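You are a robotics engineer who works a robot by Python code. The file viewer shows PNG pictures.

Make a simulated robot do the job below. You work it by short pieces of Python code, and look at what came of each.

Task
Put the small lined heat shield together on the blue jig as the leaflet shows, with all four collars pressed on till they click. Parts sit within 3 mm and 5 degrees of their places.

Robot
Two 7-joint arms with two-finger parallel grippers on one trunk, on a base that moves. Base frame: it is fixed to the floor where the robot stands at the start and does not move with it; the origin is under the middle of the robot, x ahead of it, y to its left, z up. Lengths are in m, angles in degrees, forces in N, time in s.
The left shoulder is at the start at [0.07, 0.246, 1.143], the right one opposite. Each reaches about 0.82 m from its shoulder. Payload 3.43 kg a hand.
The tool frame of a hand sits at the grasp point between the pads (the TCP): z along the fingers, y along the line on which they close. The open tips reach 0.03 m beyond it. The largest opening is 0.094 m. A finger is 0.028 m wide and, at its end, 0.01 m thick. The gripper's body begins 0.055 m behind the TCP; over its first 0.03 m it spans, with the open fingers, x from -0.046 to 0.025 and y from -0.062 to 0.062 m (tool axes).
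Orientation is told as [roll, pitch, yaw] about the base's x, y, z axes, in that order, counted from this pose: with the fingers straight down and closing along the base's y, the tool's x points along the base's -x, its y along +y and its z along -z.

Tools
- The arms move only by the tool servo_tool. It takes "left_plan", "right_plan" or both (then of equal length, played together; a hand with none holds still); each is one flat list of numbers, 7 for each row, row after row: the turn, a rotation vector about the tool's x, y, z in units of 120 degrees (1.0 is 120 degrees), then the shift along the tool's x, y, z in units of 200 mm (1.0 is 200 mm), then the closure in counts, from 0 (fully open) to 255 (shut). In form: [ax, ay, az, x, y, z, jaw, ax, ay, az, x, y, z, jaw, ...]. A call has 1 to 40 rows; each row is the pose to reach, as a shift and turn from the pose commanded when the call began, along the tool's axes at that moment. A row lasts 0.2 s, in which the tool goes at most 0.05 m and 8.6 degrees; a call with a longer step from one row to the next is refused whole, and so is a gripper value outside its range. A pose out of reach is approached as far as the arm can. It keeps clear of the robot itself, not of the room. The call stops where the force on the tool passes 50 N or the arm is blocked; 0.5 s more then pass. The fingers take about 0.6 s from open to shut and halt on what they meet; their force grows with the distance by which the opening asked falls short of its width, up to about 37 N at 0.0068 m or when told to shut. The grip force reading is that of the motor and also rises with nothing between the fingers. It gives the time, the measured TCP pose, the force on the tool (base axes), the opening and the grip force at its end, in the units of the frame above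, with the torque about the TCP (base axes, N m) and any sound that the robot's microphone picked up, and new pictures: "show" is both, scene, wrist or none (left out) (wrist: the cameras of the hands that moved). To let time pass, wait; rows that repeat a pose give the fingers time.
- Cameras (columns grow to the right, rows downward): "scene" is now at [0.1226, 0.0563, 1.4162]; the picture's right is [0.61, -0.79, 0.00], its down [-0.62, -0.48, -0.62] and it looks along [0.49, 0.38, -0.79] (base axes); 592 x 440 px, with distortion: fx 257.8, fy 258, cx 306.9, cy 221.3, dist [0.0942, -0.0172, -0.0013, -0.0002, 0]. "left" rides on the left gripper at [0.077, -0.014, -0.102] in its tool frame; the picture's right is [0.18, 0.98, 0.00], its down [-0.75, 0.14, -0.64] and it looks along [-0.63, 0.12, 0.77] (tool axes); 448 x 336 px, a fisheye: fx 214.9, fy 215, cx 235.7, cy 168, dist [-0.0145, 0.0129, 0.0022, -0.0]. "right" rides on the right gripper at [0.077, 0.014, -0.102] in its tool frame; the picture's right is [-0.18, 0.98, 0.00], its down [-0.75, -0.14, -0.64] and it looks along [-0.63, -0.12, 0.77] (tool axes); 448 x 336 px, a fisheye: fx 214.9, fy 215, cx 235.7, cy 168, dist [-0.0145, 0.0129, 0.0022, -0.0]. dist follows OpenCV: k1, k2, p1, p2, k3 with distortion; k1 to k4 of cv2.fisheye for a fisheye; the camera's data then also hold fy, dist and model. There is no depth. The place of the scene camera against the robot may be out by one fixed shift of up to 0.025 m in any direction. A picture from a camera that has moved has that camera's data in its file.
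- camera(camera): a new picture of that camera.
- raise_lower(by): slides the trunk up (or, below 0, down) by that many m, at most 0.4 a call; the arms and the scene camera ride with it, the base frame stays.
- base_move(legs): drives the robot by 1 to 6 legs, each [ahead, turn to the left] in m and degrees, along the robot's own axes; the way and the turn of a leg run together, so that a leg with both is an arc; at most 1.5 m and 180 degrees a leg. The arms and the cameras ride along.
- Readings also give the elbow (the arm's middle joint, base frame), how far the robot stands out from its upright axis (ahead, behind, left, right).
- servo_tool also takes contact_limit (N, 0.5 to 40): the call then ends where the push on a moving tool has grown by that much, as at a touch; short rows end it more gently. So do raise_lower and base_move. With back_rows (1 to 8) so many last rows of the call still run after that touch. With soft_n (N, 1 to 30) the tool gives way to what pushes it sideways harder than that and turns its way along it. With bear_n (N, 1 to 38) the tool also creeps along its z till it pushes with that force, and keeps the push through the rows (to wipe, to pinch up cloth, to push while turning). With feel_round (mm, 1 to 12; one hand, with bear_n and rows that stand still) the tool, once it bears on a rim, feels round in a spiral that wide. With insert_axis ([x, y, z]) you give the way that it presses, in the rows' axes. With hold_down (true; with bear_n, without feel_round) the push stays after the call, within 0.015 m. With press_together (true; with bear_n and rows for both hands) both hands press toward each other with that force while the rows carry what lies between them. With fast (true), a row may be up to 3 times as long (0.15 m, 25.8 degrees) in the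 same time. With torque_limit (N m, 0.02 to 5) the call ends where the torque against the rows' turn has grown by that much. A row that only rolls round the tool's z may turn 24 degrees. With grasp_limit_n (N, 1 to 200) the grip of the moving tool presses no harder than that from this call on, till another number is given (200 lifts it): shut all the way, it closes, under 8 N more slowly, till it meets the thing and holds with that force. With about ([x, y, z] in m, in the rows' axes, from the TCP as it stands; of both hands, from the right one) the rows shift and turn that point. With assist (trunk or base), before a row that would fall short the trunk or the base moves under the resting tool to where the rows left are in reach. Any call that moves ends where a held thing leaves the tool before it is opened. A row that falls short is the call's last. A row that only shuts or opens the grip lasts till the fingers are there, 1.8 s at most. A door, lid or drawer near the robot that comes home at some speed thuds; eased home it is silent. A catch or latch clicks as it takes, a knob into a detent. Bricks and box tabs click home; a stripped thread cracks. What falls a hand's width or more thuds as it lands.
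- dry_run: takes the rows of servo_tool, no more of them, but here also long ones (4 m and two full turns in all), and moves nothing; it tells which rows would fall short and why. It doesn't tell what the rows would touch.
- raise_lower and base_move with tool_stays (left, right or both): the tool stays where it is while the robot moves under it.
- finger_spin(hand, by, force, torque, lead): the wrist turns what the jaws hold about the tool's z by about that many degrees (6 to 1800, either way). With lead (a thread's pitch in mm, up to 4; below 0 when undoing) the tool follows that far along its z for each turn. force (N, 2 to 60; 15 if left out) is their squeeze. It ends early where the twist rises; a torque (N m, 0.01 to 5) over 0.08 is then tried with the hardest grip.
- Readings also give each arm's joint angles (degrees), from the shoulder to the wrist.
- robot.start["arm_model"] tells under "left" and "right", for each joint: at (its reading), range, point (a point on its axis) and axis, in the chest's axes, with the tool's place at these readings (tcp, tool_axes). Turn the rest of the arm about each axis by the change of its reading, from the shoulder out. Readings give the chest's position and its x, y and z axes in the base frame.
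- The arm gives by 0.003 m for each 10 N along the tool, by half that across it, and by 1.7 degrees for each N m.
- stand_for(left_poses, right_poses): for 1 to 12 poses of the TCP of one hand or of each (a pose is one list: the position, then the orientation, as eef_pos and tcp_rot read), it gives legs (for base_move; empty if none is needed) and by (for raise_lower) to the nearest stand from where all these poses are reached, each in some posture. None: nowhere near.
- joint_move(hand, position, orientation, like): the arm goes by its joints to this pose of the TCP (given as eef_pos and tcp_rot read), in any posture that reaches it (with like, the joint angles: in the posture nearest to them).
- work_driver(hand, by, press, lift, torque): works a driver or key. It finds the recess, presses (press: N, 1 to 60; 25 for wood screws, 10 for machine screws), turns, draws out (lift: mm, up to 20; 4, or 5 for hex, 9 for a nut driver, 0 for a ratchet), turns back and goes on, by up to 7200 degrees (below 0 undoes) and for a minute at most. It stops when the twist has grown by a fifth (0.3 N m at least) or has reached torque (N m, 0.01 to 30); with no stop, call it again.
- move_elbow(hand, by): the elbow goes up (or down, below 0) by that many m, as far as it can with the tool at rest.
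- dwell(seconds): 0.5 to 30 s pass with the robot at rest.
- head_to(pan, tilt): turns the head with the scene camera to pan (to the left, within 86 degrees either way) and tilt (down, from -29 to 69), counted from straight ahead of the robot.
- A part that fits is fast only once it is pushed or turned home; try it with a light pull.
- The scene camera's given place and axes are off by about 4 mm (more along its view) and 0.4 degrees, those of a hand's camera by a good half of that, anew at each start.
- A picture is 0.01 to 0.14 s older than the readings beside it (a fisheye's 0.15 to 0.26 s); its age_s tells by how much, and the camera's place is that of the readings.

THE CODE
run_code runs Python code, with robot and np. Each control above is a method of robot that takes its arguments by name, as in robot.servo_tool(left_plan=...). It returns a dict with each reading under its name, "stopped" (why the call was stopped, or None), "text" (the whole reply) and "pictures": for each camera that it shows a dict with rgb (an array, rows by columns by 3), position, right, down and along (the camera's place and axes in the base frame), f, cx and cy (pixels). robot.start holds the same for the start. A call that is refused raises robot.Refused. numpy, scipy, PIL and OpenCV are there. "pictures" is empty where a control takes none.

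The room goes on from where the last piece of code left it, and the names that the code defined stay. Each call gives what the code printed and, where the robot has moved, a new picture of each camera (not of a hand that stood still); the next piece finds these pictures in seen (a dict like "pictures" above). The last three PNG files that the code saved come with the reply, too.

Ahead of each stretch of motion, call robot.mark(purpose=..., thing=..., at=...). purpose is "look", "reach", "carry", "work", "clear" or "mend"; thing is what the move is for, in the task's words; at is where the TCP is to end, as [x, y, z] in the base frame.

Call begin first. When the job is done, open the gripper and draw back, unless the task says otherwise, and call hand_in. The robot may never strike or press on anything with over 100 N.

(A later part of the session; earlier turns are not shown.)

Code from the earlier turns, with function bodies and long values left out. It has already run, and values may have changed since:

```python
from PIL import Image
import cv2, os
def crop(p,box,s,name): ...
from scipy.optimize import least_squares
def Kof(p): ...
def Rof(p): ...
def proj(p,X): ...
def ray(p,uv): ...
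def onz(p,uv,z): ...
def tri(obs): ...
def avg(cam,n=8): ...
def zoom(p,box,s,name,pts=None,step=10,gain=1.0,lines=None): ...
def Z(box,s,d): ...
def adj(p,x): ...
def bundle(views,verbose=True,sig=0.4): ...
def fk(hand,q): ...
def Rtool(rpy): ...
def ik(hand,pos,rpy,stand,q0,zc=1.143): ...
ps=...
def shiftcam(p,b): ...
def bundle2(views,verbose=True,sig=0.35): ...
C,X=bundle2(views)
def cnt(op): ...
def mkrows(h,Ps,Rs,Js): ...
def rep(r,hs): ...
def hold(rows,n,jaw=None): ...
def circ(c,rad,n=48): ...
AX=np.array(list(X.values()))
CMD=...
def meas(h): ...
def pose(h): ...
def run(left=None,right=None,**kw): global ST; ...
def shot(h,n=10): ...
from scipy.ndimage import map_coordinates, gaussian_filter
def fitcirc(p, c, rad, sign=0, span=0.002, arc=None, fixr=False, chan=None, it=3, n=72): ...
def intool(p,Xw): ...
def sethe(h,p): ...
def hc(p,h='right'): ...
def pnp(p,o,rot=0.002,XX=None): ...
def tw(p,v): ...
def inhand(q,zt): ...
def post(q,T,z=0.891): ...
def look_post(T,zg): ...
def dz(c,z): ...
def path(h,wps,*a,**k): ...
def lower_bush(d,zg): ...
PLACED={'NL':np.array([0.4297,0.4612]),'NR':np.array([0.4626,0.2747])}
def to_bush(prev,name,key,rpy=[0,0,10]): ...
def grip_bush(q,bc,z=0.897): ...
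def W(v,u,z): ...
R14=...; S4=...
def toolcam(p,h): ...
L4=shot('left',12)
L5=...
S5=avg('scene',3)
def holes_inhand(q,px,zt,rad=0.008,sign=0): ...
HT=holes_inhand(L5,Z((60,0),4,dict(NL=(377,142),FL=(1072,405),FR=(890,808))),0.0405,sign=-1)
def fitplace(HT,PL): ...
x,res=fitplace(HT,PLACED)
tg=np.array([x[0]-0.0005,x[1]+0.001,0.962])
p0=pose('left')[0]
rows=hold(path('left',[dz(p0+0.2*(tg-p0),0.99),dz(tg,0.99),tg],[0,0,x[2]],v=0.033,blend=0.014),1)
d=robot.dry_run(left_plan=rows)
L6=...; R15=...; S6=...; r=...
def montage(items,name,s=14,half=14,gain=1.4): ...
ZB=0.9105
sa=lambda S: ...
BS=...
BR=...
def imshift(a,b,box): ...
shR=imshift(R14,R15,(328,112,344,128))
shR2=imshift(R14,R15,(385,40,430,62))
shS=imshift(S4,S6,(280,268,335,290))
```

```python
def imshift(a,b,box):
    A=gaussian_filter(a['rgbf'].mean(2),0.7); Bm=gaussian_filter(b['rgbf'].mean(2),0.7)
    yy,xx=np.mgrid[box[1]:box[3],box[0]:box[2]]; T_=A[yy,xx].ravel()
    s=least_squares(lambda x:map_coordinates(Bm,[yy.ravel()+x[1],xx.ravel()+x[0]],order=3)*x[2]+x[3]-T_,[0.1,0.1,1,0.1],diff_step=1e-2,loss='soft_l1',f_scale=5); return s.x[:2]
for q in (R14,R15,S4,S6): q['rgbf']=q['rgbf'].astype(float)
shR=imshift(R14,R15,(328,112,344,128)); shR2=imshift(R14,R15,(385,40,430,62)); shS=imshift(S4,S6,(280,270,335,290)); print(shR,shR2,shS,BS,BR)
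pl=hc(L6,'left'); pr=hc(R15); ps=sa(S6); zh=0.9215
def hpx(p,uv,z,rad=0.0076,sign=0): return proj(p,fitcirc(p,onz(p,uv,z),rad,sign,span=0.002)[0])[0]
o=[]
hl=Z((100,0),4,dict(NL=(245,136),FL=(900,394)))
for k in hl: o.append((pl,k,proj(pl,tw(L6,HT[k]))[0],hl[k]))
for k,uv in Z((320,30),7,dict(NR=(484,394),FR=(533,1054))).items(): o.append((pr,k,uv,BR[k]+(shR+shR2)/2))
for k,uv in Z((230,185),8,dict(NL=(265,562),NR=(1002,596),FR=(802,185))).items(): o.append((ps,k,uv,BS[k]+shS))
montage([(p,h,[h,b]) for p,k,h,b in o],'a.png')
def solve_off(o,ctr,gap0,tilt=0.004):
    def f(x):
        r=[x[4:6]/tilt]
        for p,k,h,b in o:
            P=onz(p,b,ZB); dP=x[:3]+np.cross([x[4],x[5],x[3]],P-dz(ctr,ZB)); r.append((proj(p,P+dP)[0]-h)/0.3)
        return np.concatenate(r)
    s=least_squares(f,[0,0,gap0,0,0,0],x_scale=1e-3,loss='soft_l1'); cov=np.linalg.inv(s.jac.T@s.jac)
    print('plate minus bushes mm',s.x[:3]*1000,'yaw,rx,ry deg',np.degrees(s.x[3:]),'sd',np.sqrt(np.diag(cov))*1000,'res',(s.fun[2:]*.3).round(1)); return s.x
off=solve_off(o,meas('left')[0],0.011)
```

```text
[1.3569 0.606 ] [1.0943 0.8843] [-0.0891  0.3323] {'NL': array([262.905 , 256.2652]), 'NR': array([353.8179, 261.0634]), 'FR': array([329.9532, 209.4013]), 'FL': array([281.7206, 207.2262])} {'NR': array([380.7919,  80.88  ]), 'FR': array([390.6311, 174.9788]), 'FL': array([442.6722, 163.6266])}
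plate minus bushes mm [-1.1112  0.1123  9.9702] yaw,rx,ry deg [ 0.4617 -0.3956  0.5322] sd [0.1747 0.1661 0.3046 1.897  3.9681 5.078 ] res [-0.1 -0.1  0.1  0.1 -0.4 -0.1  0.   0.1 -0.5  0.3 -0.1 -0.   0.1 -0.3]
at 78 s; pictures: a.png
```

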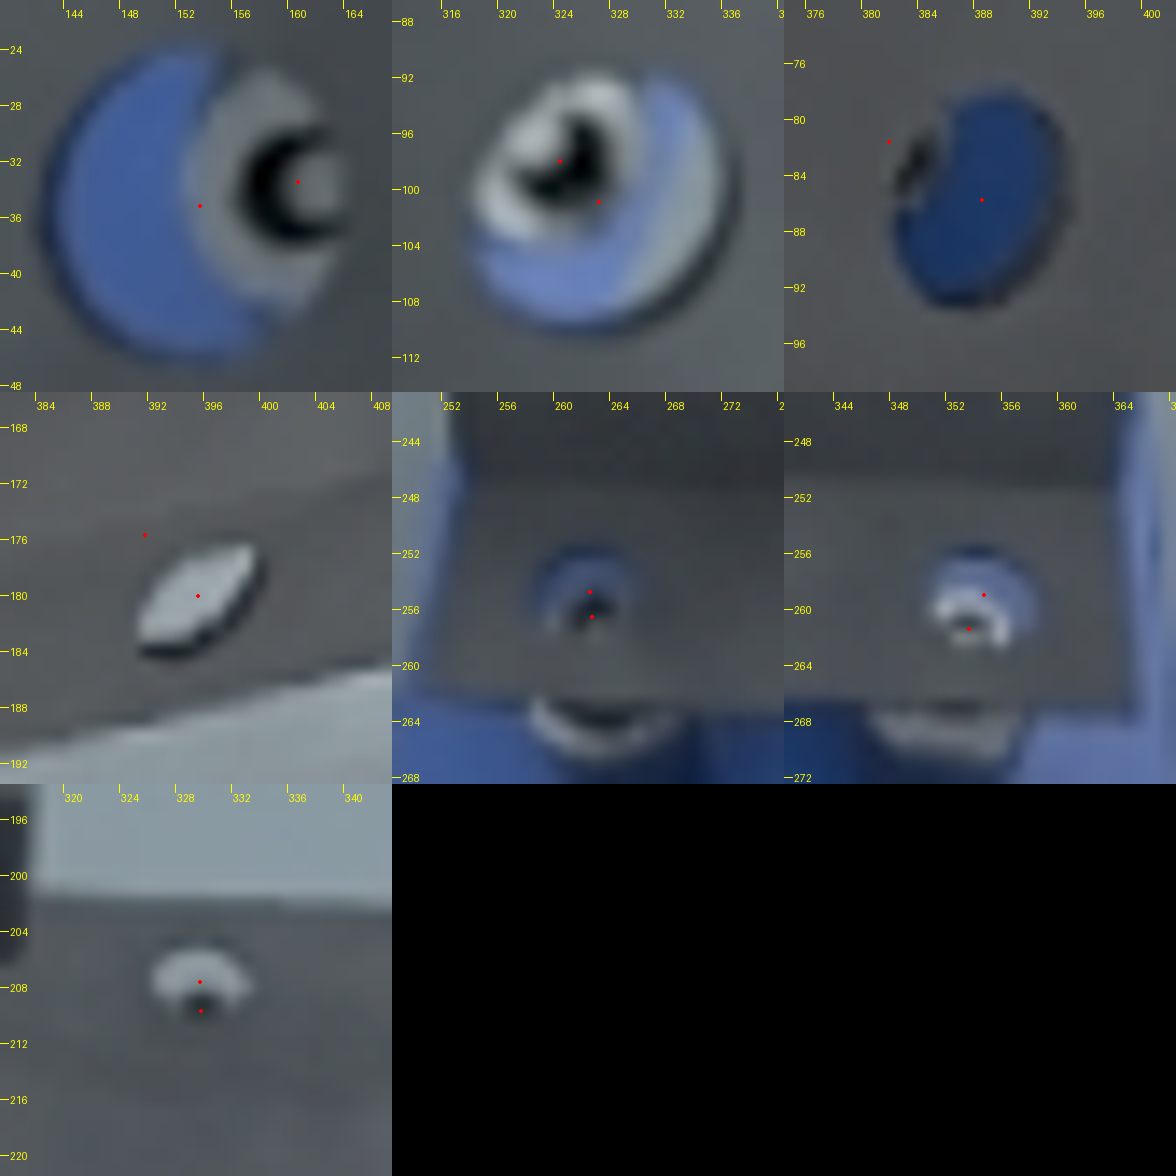

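```python
c=pose('left')[0]+[0.0008,-0.0001,0]
r=run(left=path('left',[dz(c,0.958),dz(c,0.931)],[0.25,-0.25,-79.95],v=0.004,blend=0,rwin=(0,0.15)),contact_limit=5)
L7=shot('left',12); R16=shot('right',12); S7=avg('scene',3)
zoom(L7,(100,0,400,240),4,'a.png',gain=1.4); zoom(R16,(320,30,448,190),7,'b.png',gain=1.3); zoom(S7,(230,185,385,295),8,'c.png',gain=1.3)
```

```text
t 80.5 stopped: stopped in row 10 (left hand): the force on the tool changed by as much as was asked; the commanded pose now lies on the row's line, as far along as the tool got
  left [0.5056, 0.4101, 0.9389] [-0.1, -0.2, -79.8] F [0.9, 0.1, -0.5] T [0.01, 0.01, 0.02] open 0.0833 grip 28.8 q [144.8, -11.1, 28.1, 102.1, 1.7, -49.3, -42.4]
  > left joints allow a turn about the tool's z of: [220.0, -20.0]
  > stops so far: 1, the hardest at 59 N
  > stopped in row 10 (left hand): the force on the tool changed by as much as was asked; the commanded pose now lies on the row's line, as far along as the tool got
  cmd left [0.5056 0.4101 0.9389] [ -0.1  -0.2 -79.8]
at 80 s; pictures: scene, left, a.png, b.png, c.png
```

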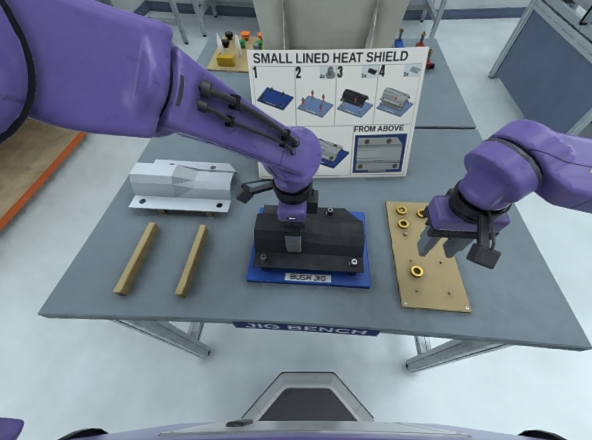

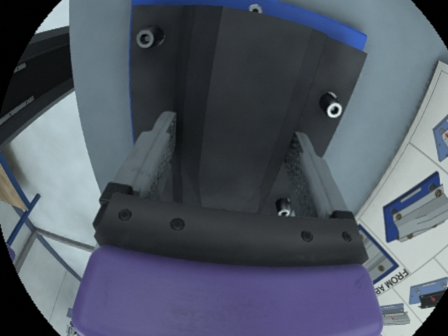

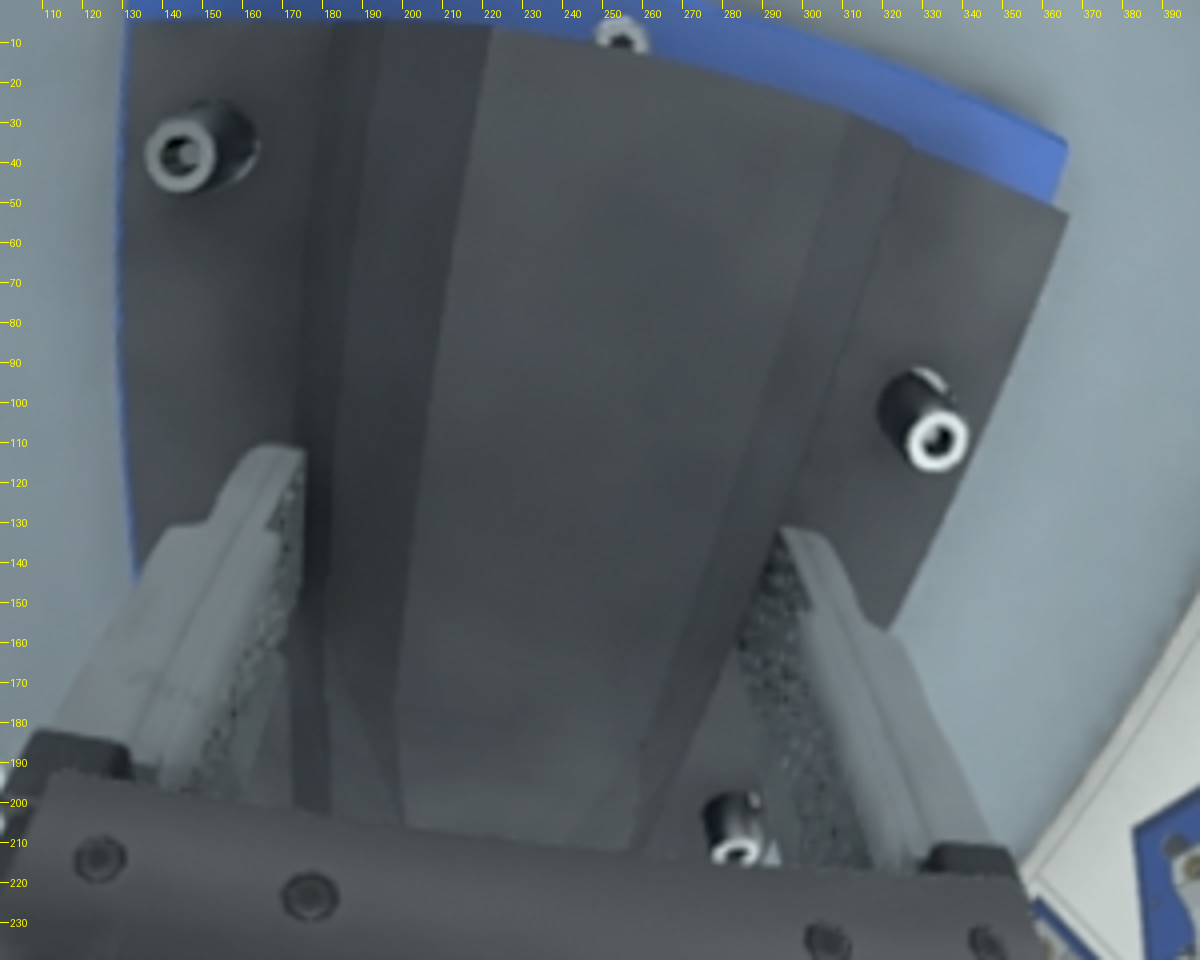

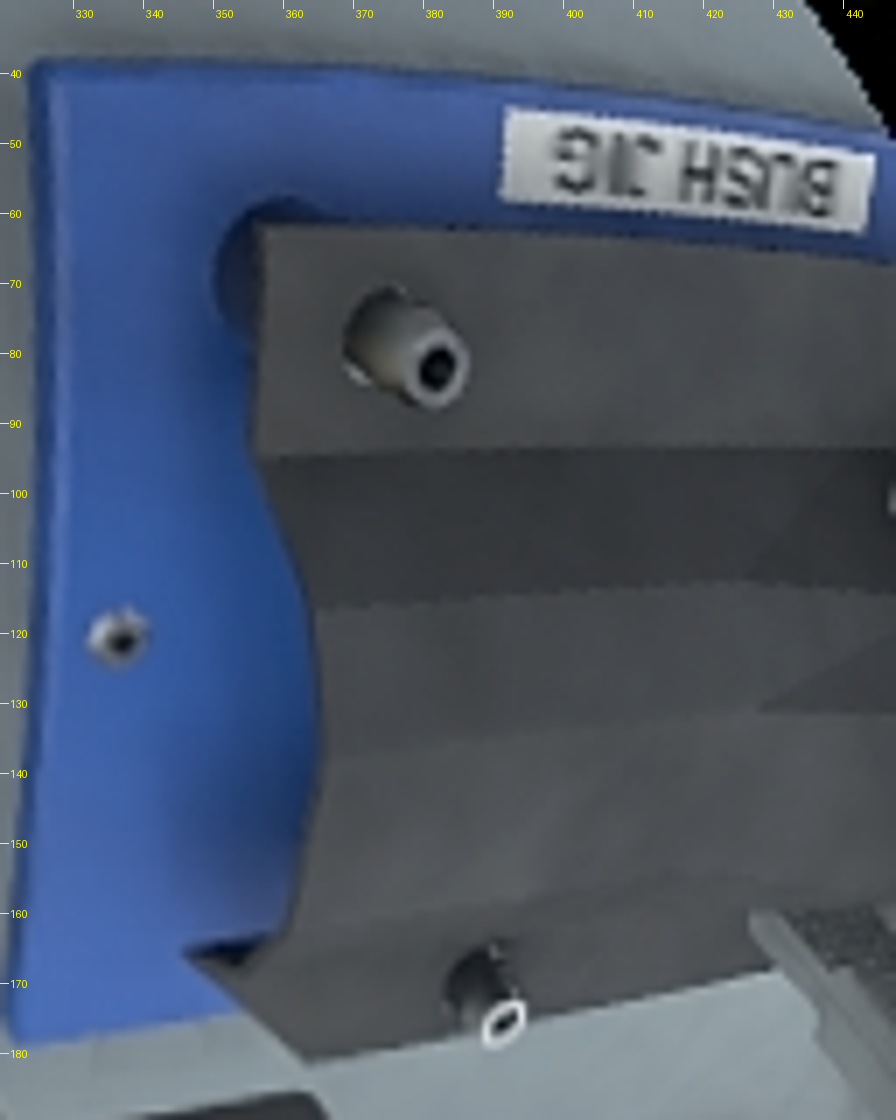

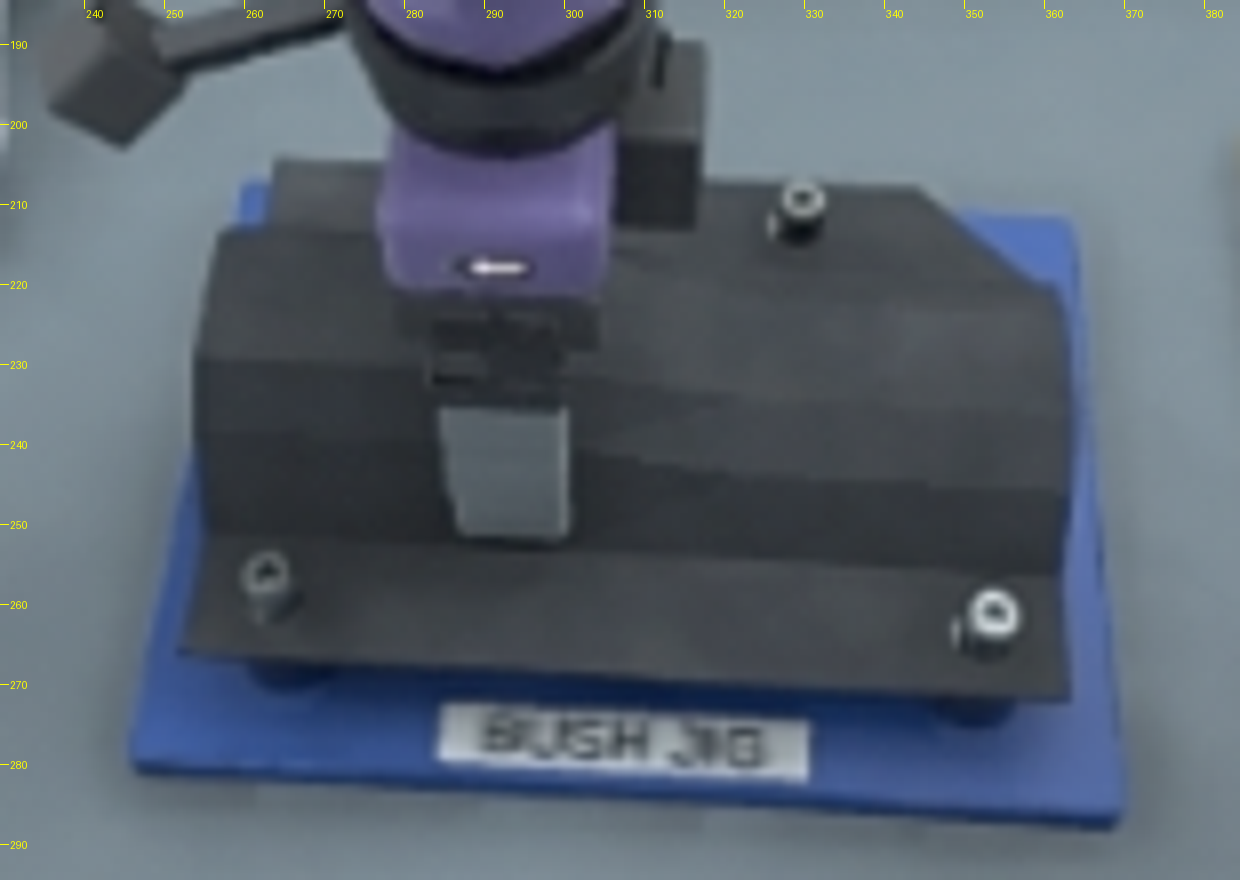

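```python
LINER_TCP=meas('left'); HT_L=HT
p0=pose('left')[0]
robot.mark(purpose="clear",thing="black liner",at=[float(p0[0]),float(p0[1]),1.0])
r=run(left=[0,0,0,0,0,0,0.]*2)
GS=W(0.7225,0.648,0.922)
rows=hold(path('left',[dz(p0,1.015),dz(GS,1.015),dz(GS,0.97)],[0,0,-80],blend=0.016),1)
d=robot.dry_run(left_plan=rows); print(d['text'],len(rows)//7)
if 'every row is in reach' in d['text'] and r['left_opening']>0.09:
    robot.mark(purpose="reach",thing="silver heat shield",at=[float(v) for v in GS])
    r=run(left=rows)
    L8=shot('left',12); R17=shot('right',12); S8=avg('scene',3)
    zoom(L8,(60,0,420,240),4,'a.png',proj(hc(L8,'left'),AX)); zoom(R17,(320,30,448,190),7,'b.png',gain=1.3); zoom(S8,(230,185,385,295),8,'c.png',gain=1.3)
```

```text
t 81.0 stopped: None
  left [0.5058, 0.41, 0.9388] [-0.1, -0.2, -79.8] F [-0.2, -0.3, -1.3] T [-0.01, 0.0, 0.04] open 0.094 grip 0.1 q [144.7, -11.2, 28.1, 102.1, 1.8, -49.3, -42.4]
  > left_mean force: [-0.05, -0.06, 0.0]
  > right_mean force: [0.09, 0.02, -0.16]
  > left joints allow a turn about the tool's z of: [220.0, -20.0]
  > stops so far: 1, the hardest at 59 N
  cmd left [0.5056 0.4101 0.9389] [ -0.1  -0.2 -79.8]
every row is in reach 18
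t 85.0 stopped: None
  left [0.6005, 0.7648, 0.9703] [0.0, -0.3, -79.8] F [0.0, 0.8, -0.7] T [0.0, 0.01, 0.0] open 0.094 grip 0.1 q [125.5, 20.9, 11.8, 62.6, -2.2, -76.8, -71.0]
  > left joints allow a turn about the tool's z of: [120.0, -270.0]
  > stops so far: 1, the hardest at 59 N
  cmd left [0.599  0.7636 0.97  ] [  0.   0. -80.]
at 85 s; pictures: scene, left, a.png, b.png, c.png
```

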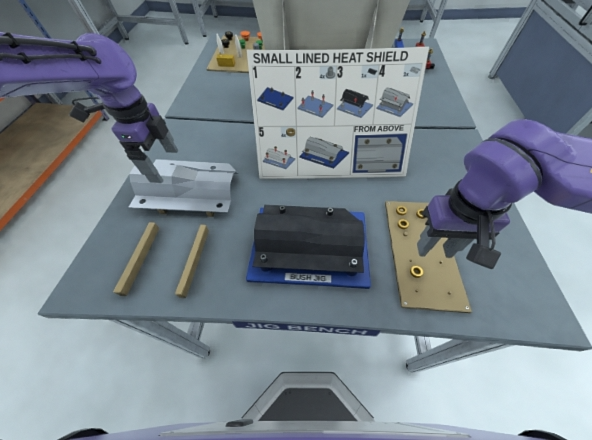

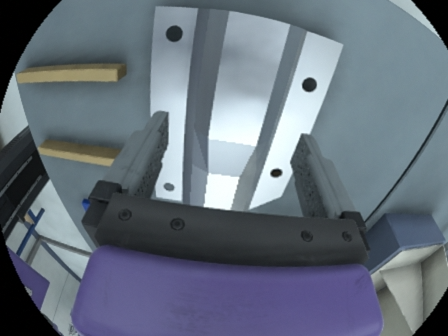

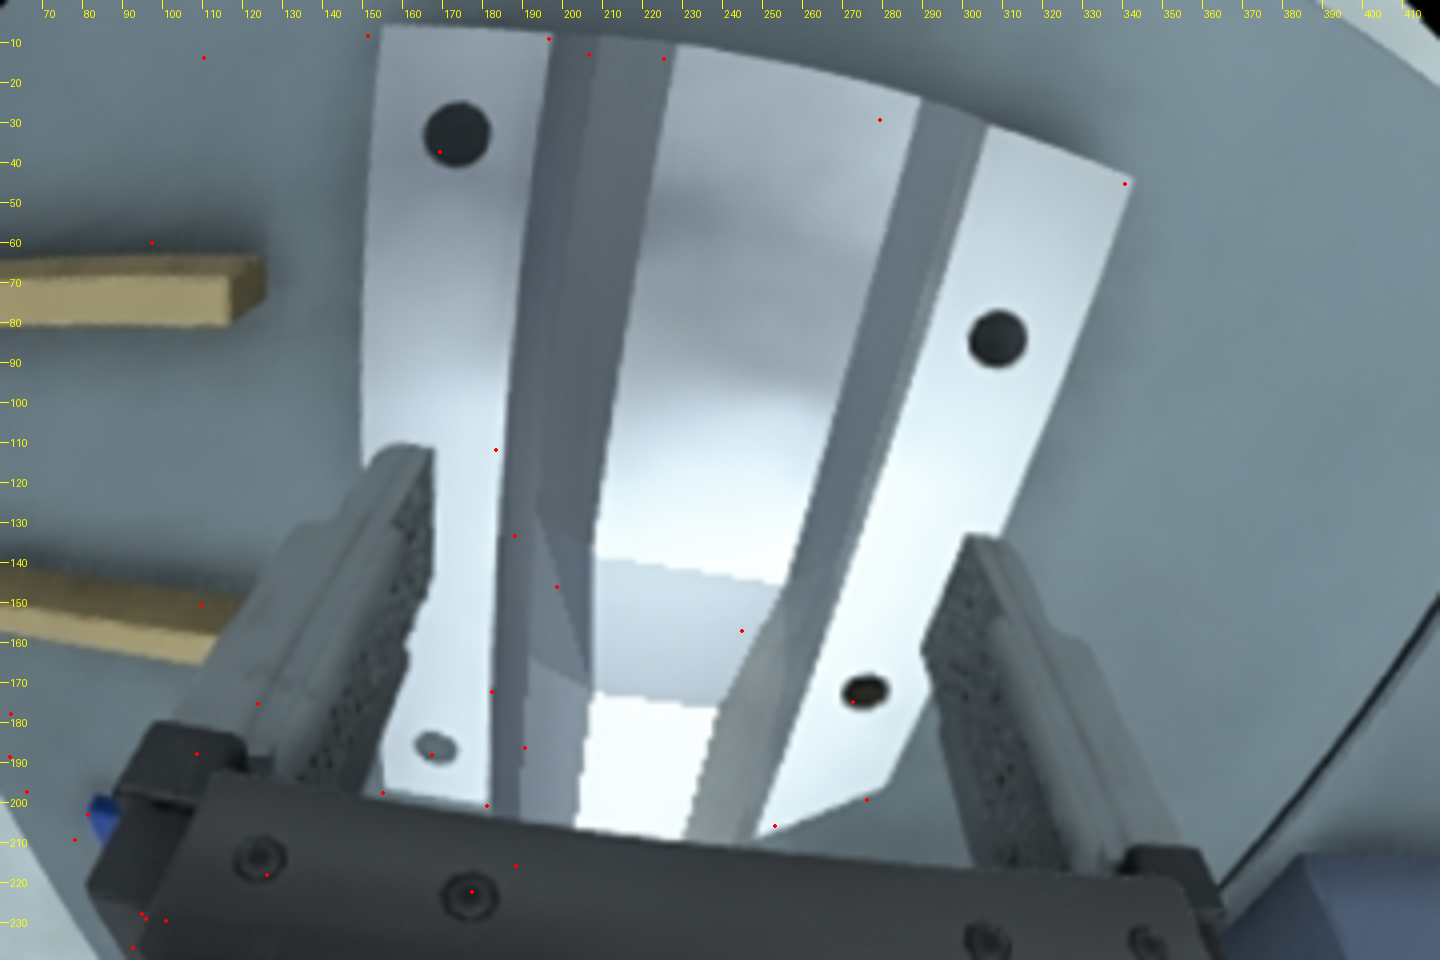

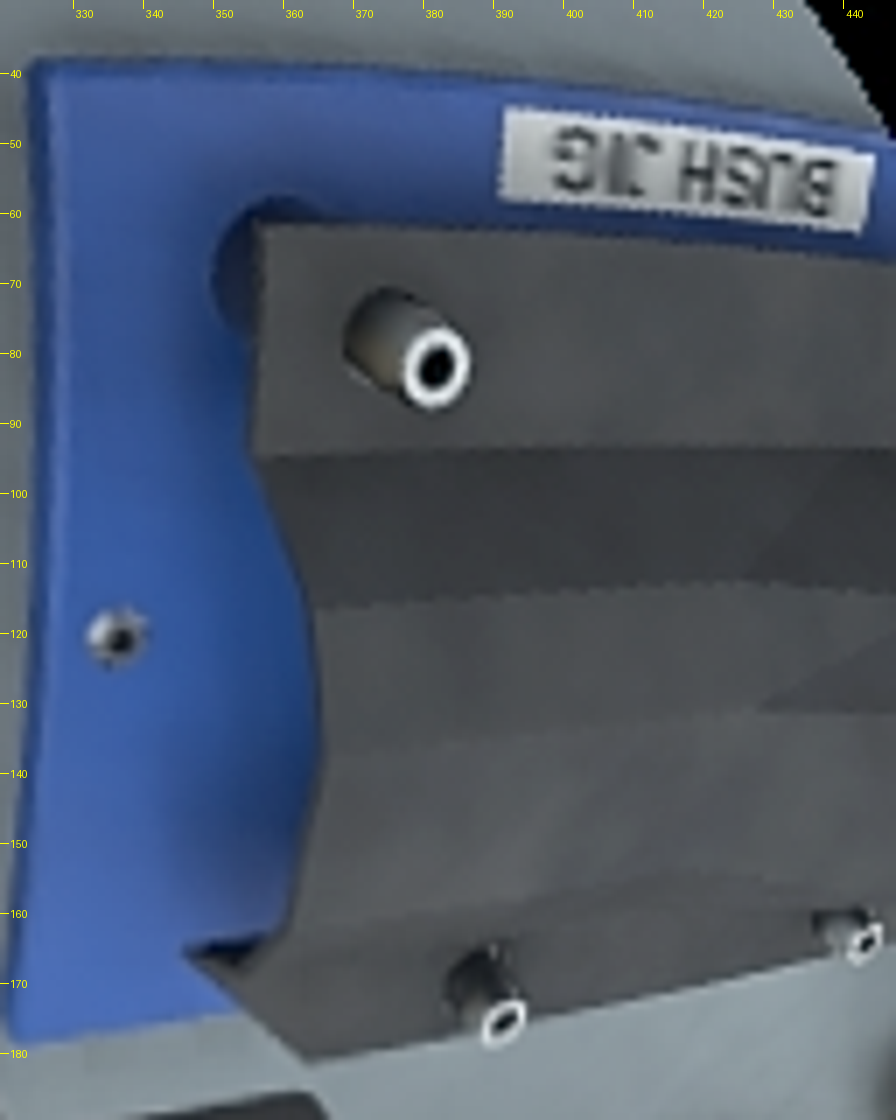

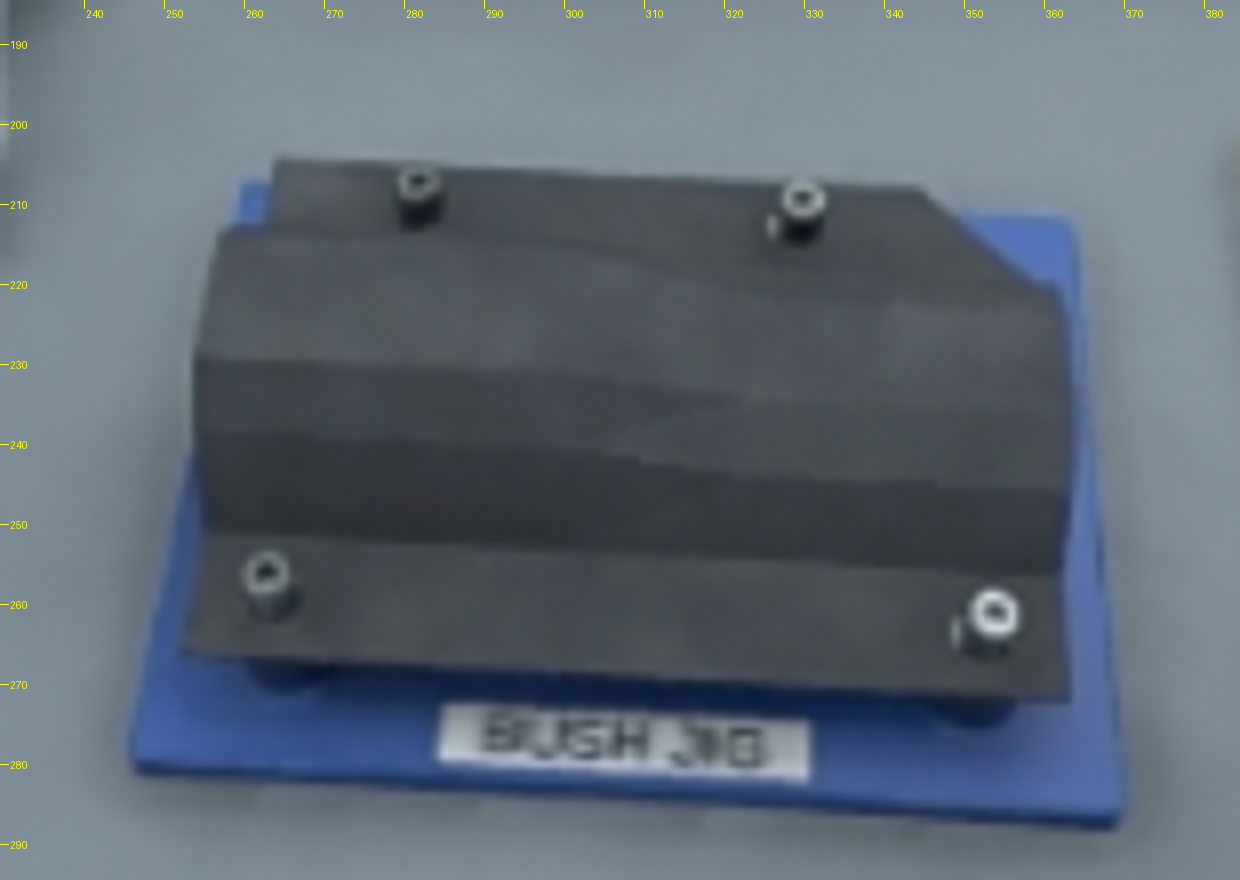

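```python
H8=holes_inhand(L8,Z((60,0),4,dict(NL=(457,134),FL=(998,339),FR=(865,692),NR=(436,748))),0.9703-0.8795,rad=0.0075,sign=1)
ym=np.mean([v[1] for v in H8.values()]); yaw=np.degrees(np.arctan2(H8['NL'][1]-H8['NR'][1],H8['NL'][0]-H8['NR'][0])); print(ym,yaw)
print('transition',onz(toolcam(L8,'left'),list(Z((60,0),4,dict(a=(594,557),b=(787,585))).values()),0.9703-0.931))
dx=float(np.clip(H8['NL'][0]-0.063,-0.004,0.004)); dy=float(np.clip(ym+0.0005+0.0006,-0.004,0.004)); print(dx,dy)
c=pose('left')[0]+pose('left')[1]@[dx,dy,0]
r=run(left=path('left',[dz(c,0.921)],[0,0.1,-80+float(np.clip(yaw-0.5,-1,1))*0.7],v=0.015),contact_limit=5)
L9=shot('left',12)
zoom(L9,(60,0,420,240),4,'a.png')
```

```text
NL [ 0.061  -0.0648  0.0908] (np.float64(0.0076397132506466235), 1.0)
FL [0.035  0.0667 0.0908] (np.float64(0.0075239196224377025), 1.0)
FR [-0.0796  0.0651  0.0908] (np.float64(0.007208036865419811), 0.8472222222222222)
NR [-0.1279 -0.0668  0.0908] (np.float64(0.007445007565795535), 0.8194444444444444)
6.344643472803307e-05 0.6197332534115891
transition [[-0.0122 -0.0193  0.0393]
 [-0.0122  0.0199  0.0393]]
-0.001953877010174118 0.001163446434728033
t 87.5 stopped: None
  left [0.6033, 0.7604, 0.9218] [0.0, -0.3, -79.8] F [0.8, 0.4, 0.1] T [0.06, -0.01, 0.01] open 0.094 grip 0.0 q [120.0, 20.4, 12.0, 61.9, -3.9, -70.9, -72.9]
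  > left joints allow a turn about the tool's z of: [120.0, -270.0]
  > stops so far: 1, the hardest at 59 N
  cmd left [0.6005 0.7619 0.921 ] [  0.    0.1 -79.9]
at 87 s; pictures: scene, left, a.png
```

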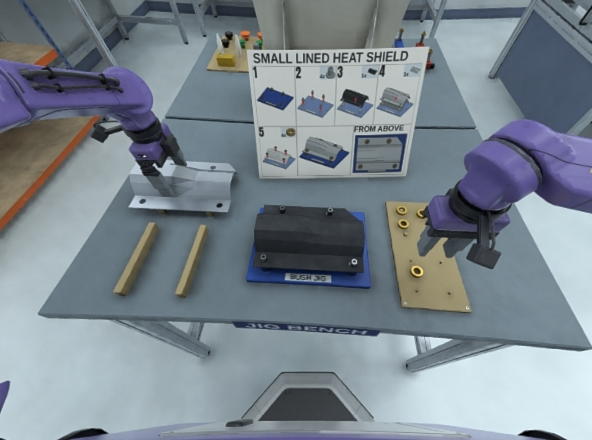

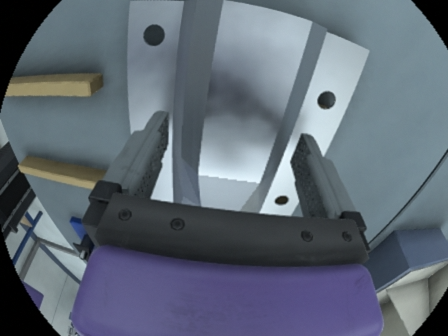

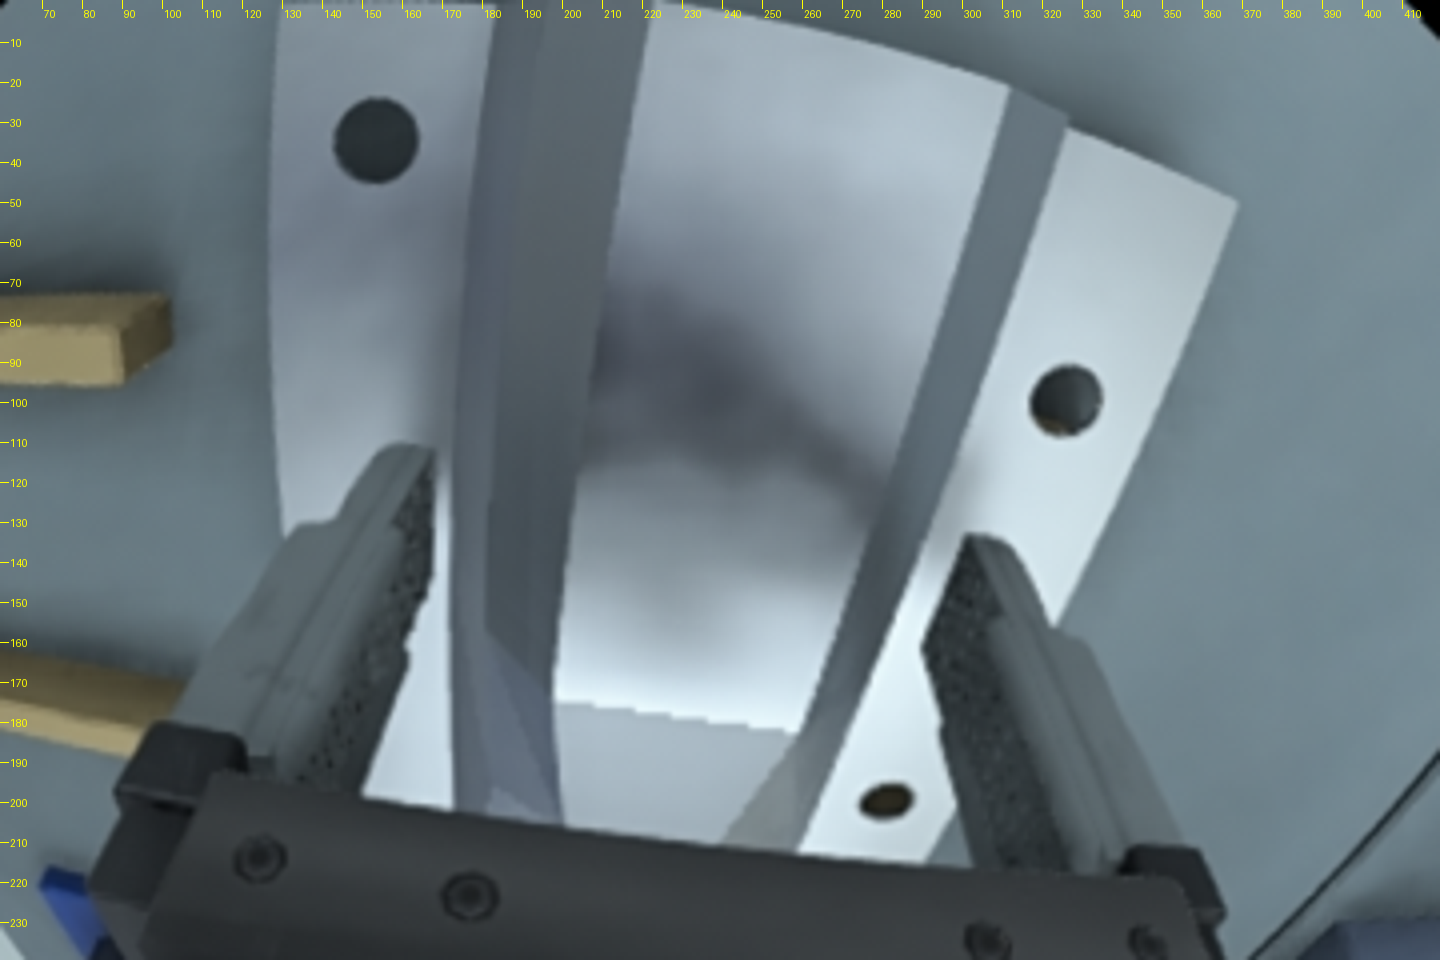

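```python
r=run(left=[0,0,0,0,0,0,255.]*2,grasp_limit_n=32)
assert 0.07<r['left_opening']<0.093
robot.mark(purpose="carry",thing="silver heat shield",at=[0.506,0.410,0.941])
CMD['left']=(0.5*(CMD['left'][0]+meas('left')[0]),CMD['left'][1])
r=run(left=path('left',[dz(pose('left')[0],0.965)],v=0.012))
L10=shot('left',12)
zoom(L10,(60,0,420,240),4,'a.png')
HT=holes_inhand(L10,Z((60,0),4,dict(NL=(377,142),FL=(1068,402),FR=(888,804))),0.0415,rad=0.0074,sign=1)
```

```text
t 88.3 stopped: None
  left [0.6036, 0.7617, 0.9221] [0.0, -0.3, -79.8] F [-0.4, 0.2, -0.7] T [-0.03, 0.0, -0.01] open 0.0828 grip 29.0 q [120.2, 20.5, 11.9, 62.2, -4.1, -70.7, -73.0]
  > left_mean force: [0.03, 0.13, 0.21]
  > right_mean force: [0.09, -0.07, 0.04]
  > left joints allow a turn about the tool's z of: [120.0, -270.0]
  > stops so far: 1, the hardest at 59 N
  cmd left [0.6005 0.7619 0.921 ] [  0.    0.1 -79.9]
t 90.0 stopped: None
  left [0.6008, 0.7617, 0.965] [0.0, -0.2, -79.8] F [-0.2, -0.5, -1.1] T [0.05, -0.03, -0.01] open 0.0827 grip 29.0 q [125.2, 20.7, 11.7, 63.0, -2.4, -75.8, -71.2]
  > left joints allow a turn about the tool's z of: [120.0, -270.0]
  > stops so far: 1, the hardest at 59 N
  cmd left [0.602  0.7618 0.965 ] [  0.    0.1 -79.9]
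NL [ 0.0638 -0.0662  0.0415] (np.float64(0.00786042127880717), 0.9305555555555556)
FL [0.0379 0.0652 0.0415] (np.float64(0.007803884242214416), 1.0)
FR [-0.0765  0.0638  0.0415] (np.float64(0.007599355333647216), 1.0)
at 90 s; pictures: scene, left, a.png
```

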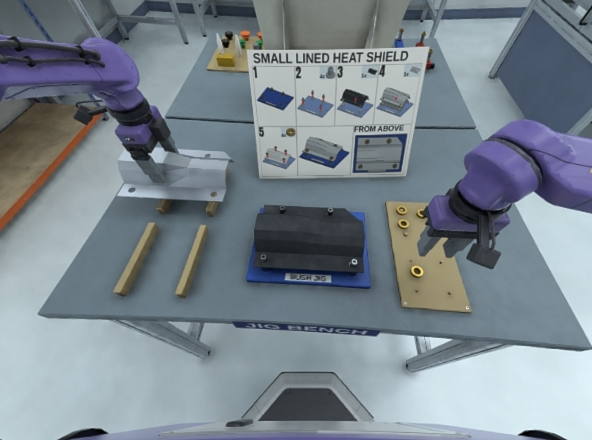

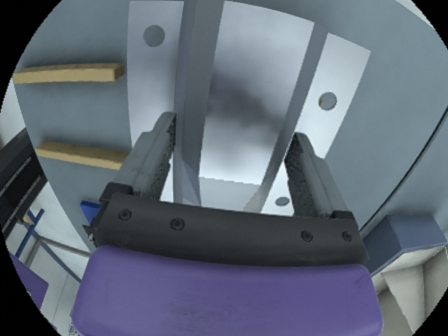

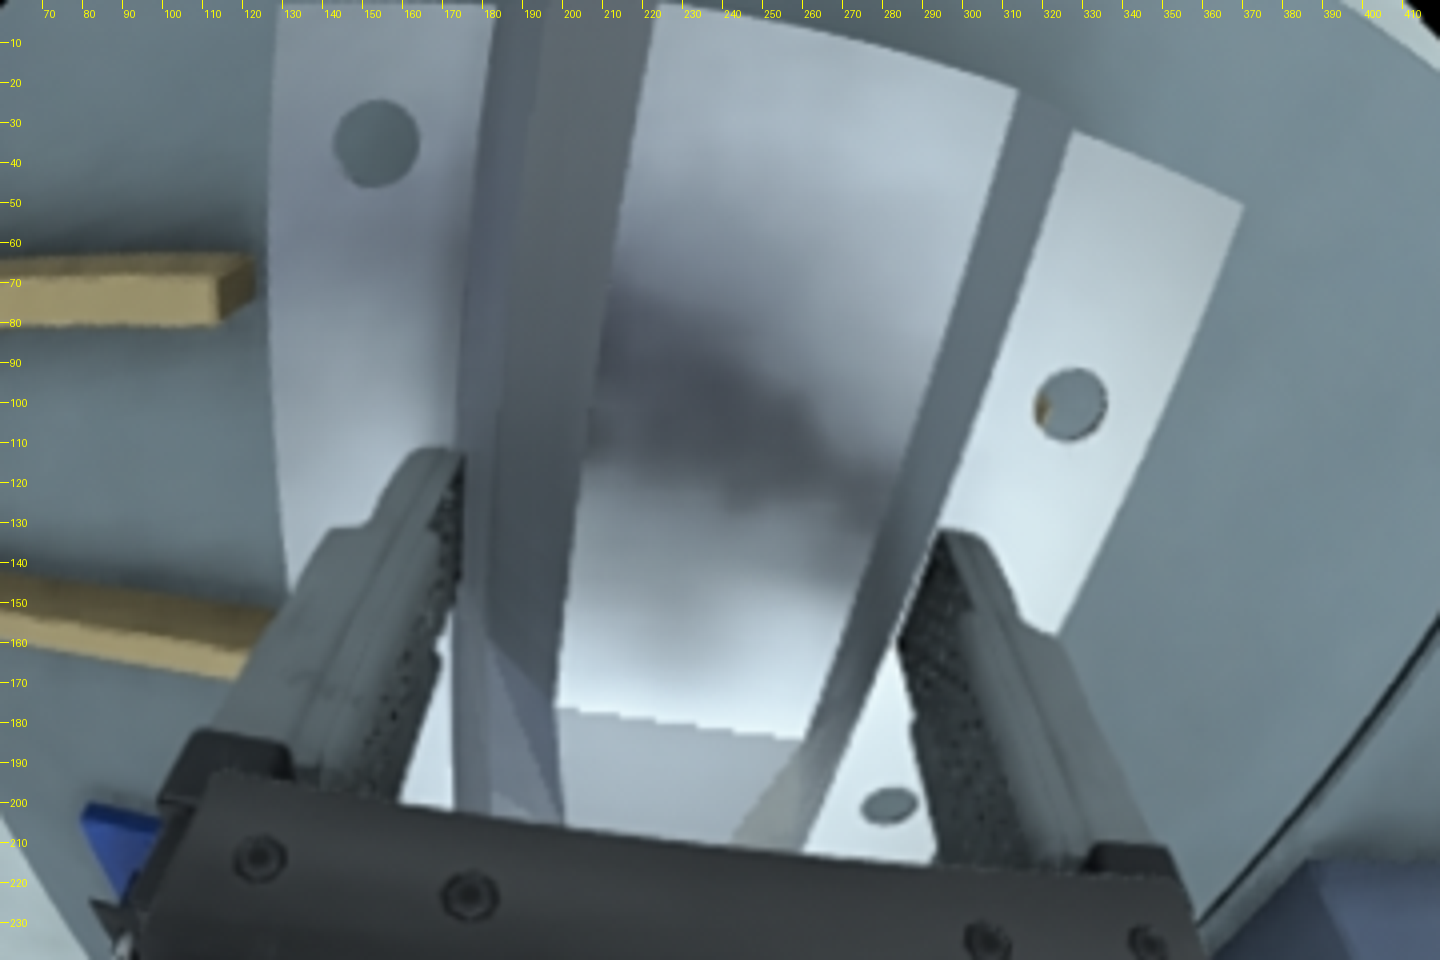

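```python
tg=np.array([0.506,0.4102,0.960])
rows=hold(path('left',[W(0.635,0.59,1.015),dz(tg,1.02),tg],[0,0,-79.9],v=0.033,blend=0.014),2)
d=robot.dry_run(left_plan=rows); print(d['text'],len(rows)//7)
if 'every row is in reach' in d['text']:
    r=run(left=rows)
    L11=shot('left',12); R18=shot('right',12); S9=avg('scene',3)
    zoom(L11,(100,0,400,240),4,'a.png'); zoom(R18,(320,30,448,190),7,'b.png'); zoom(S9,(230,185,385,295),8,'c.png')
```

```text
every row is in reach 21
t 94.2 stopped: None
  left [0.5059, 0.41, 0.9599] [0.0, -0.2, -79.8] F [0.2, 0.0, -0.9] T [0.04, 0.02, 0.0] open 0.0827 grip 29.2 q [147.0, -9.4, 29.3, 102.3, 1.9, -52.4, -41.0]
  > left_mean force: [-0.05, 0.16, -1.01]
  > right_mean force: [-0.23, -0.07, 0.21]
  > left joints allow a turn about the tool's z of: [220.0, -20.0]
  > stops so far: 1, the hardest at 59 N
  cmd left [0.506  0.4102 0.96  ] [  0.    0.  -79.9]
at 94 s; pictures: scene, left, a.png, b.png, c.png
```

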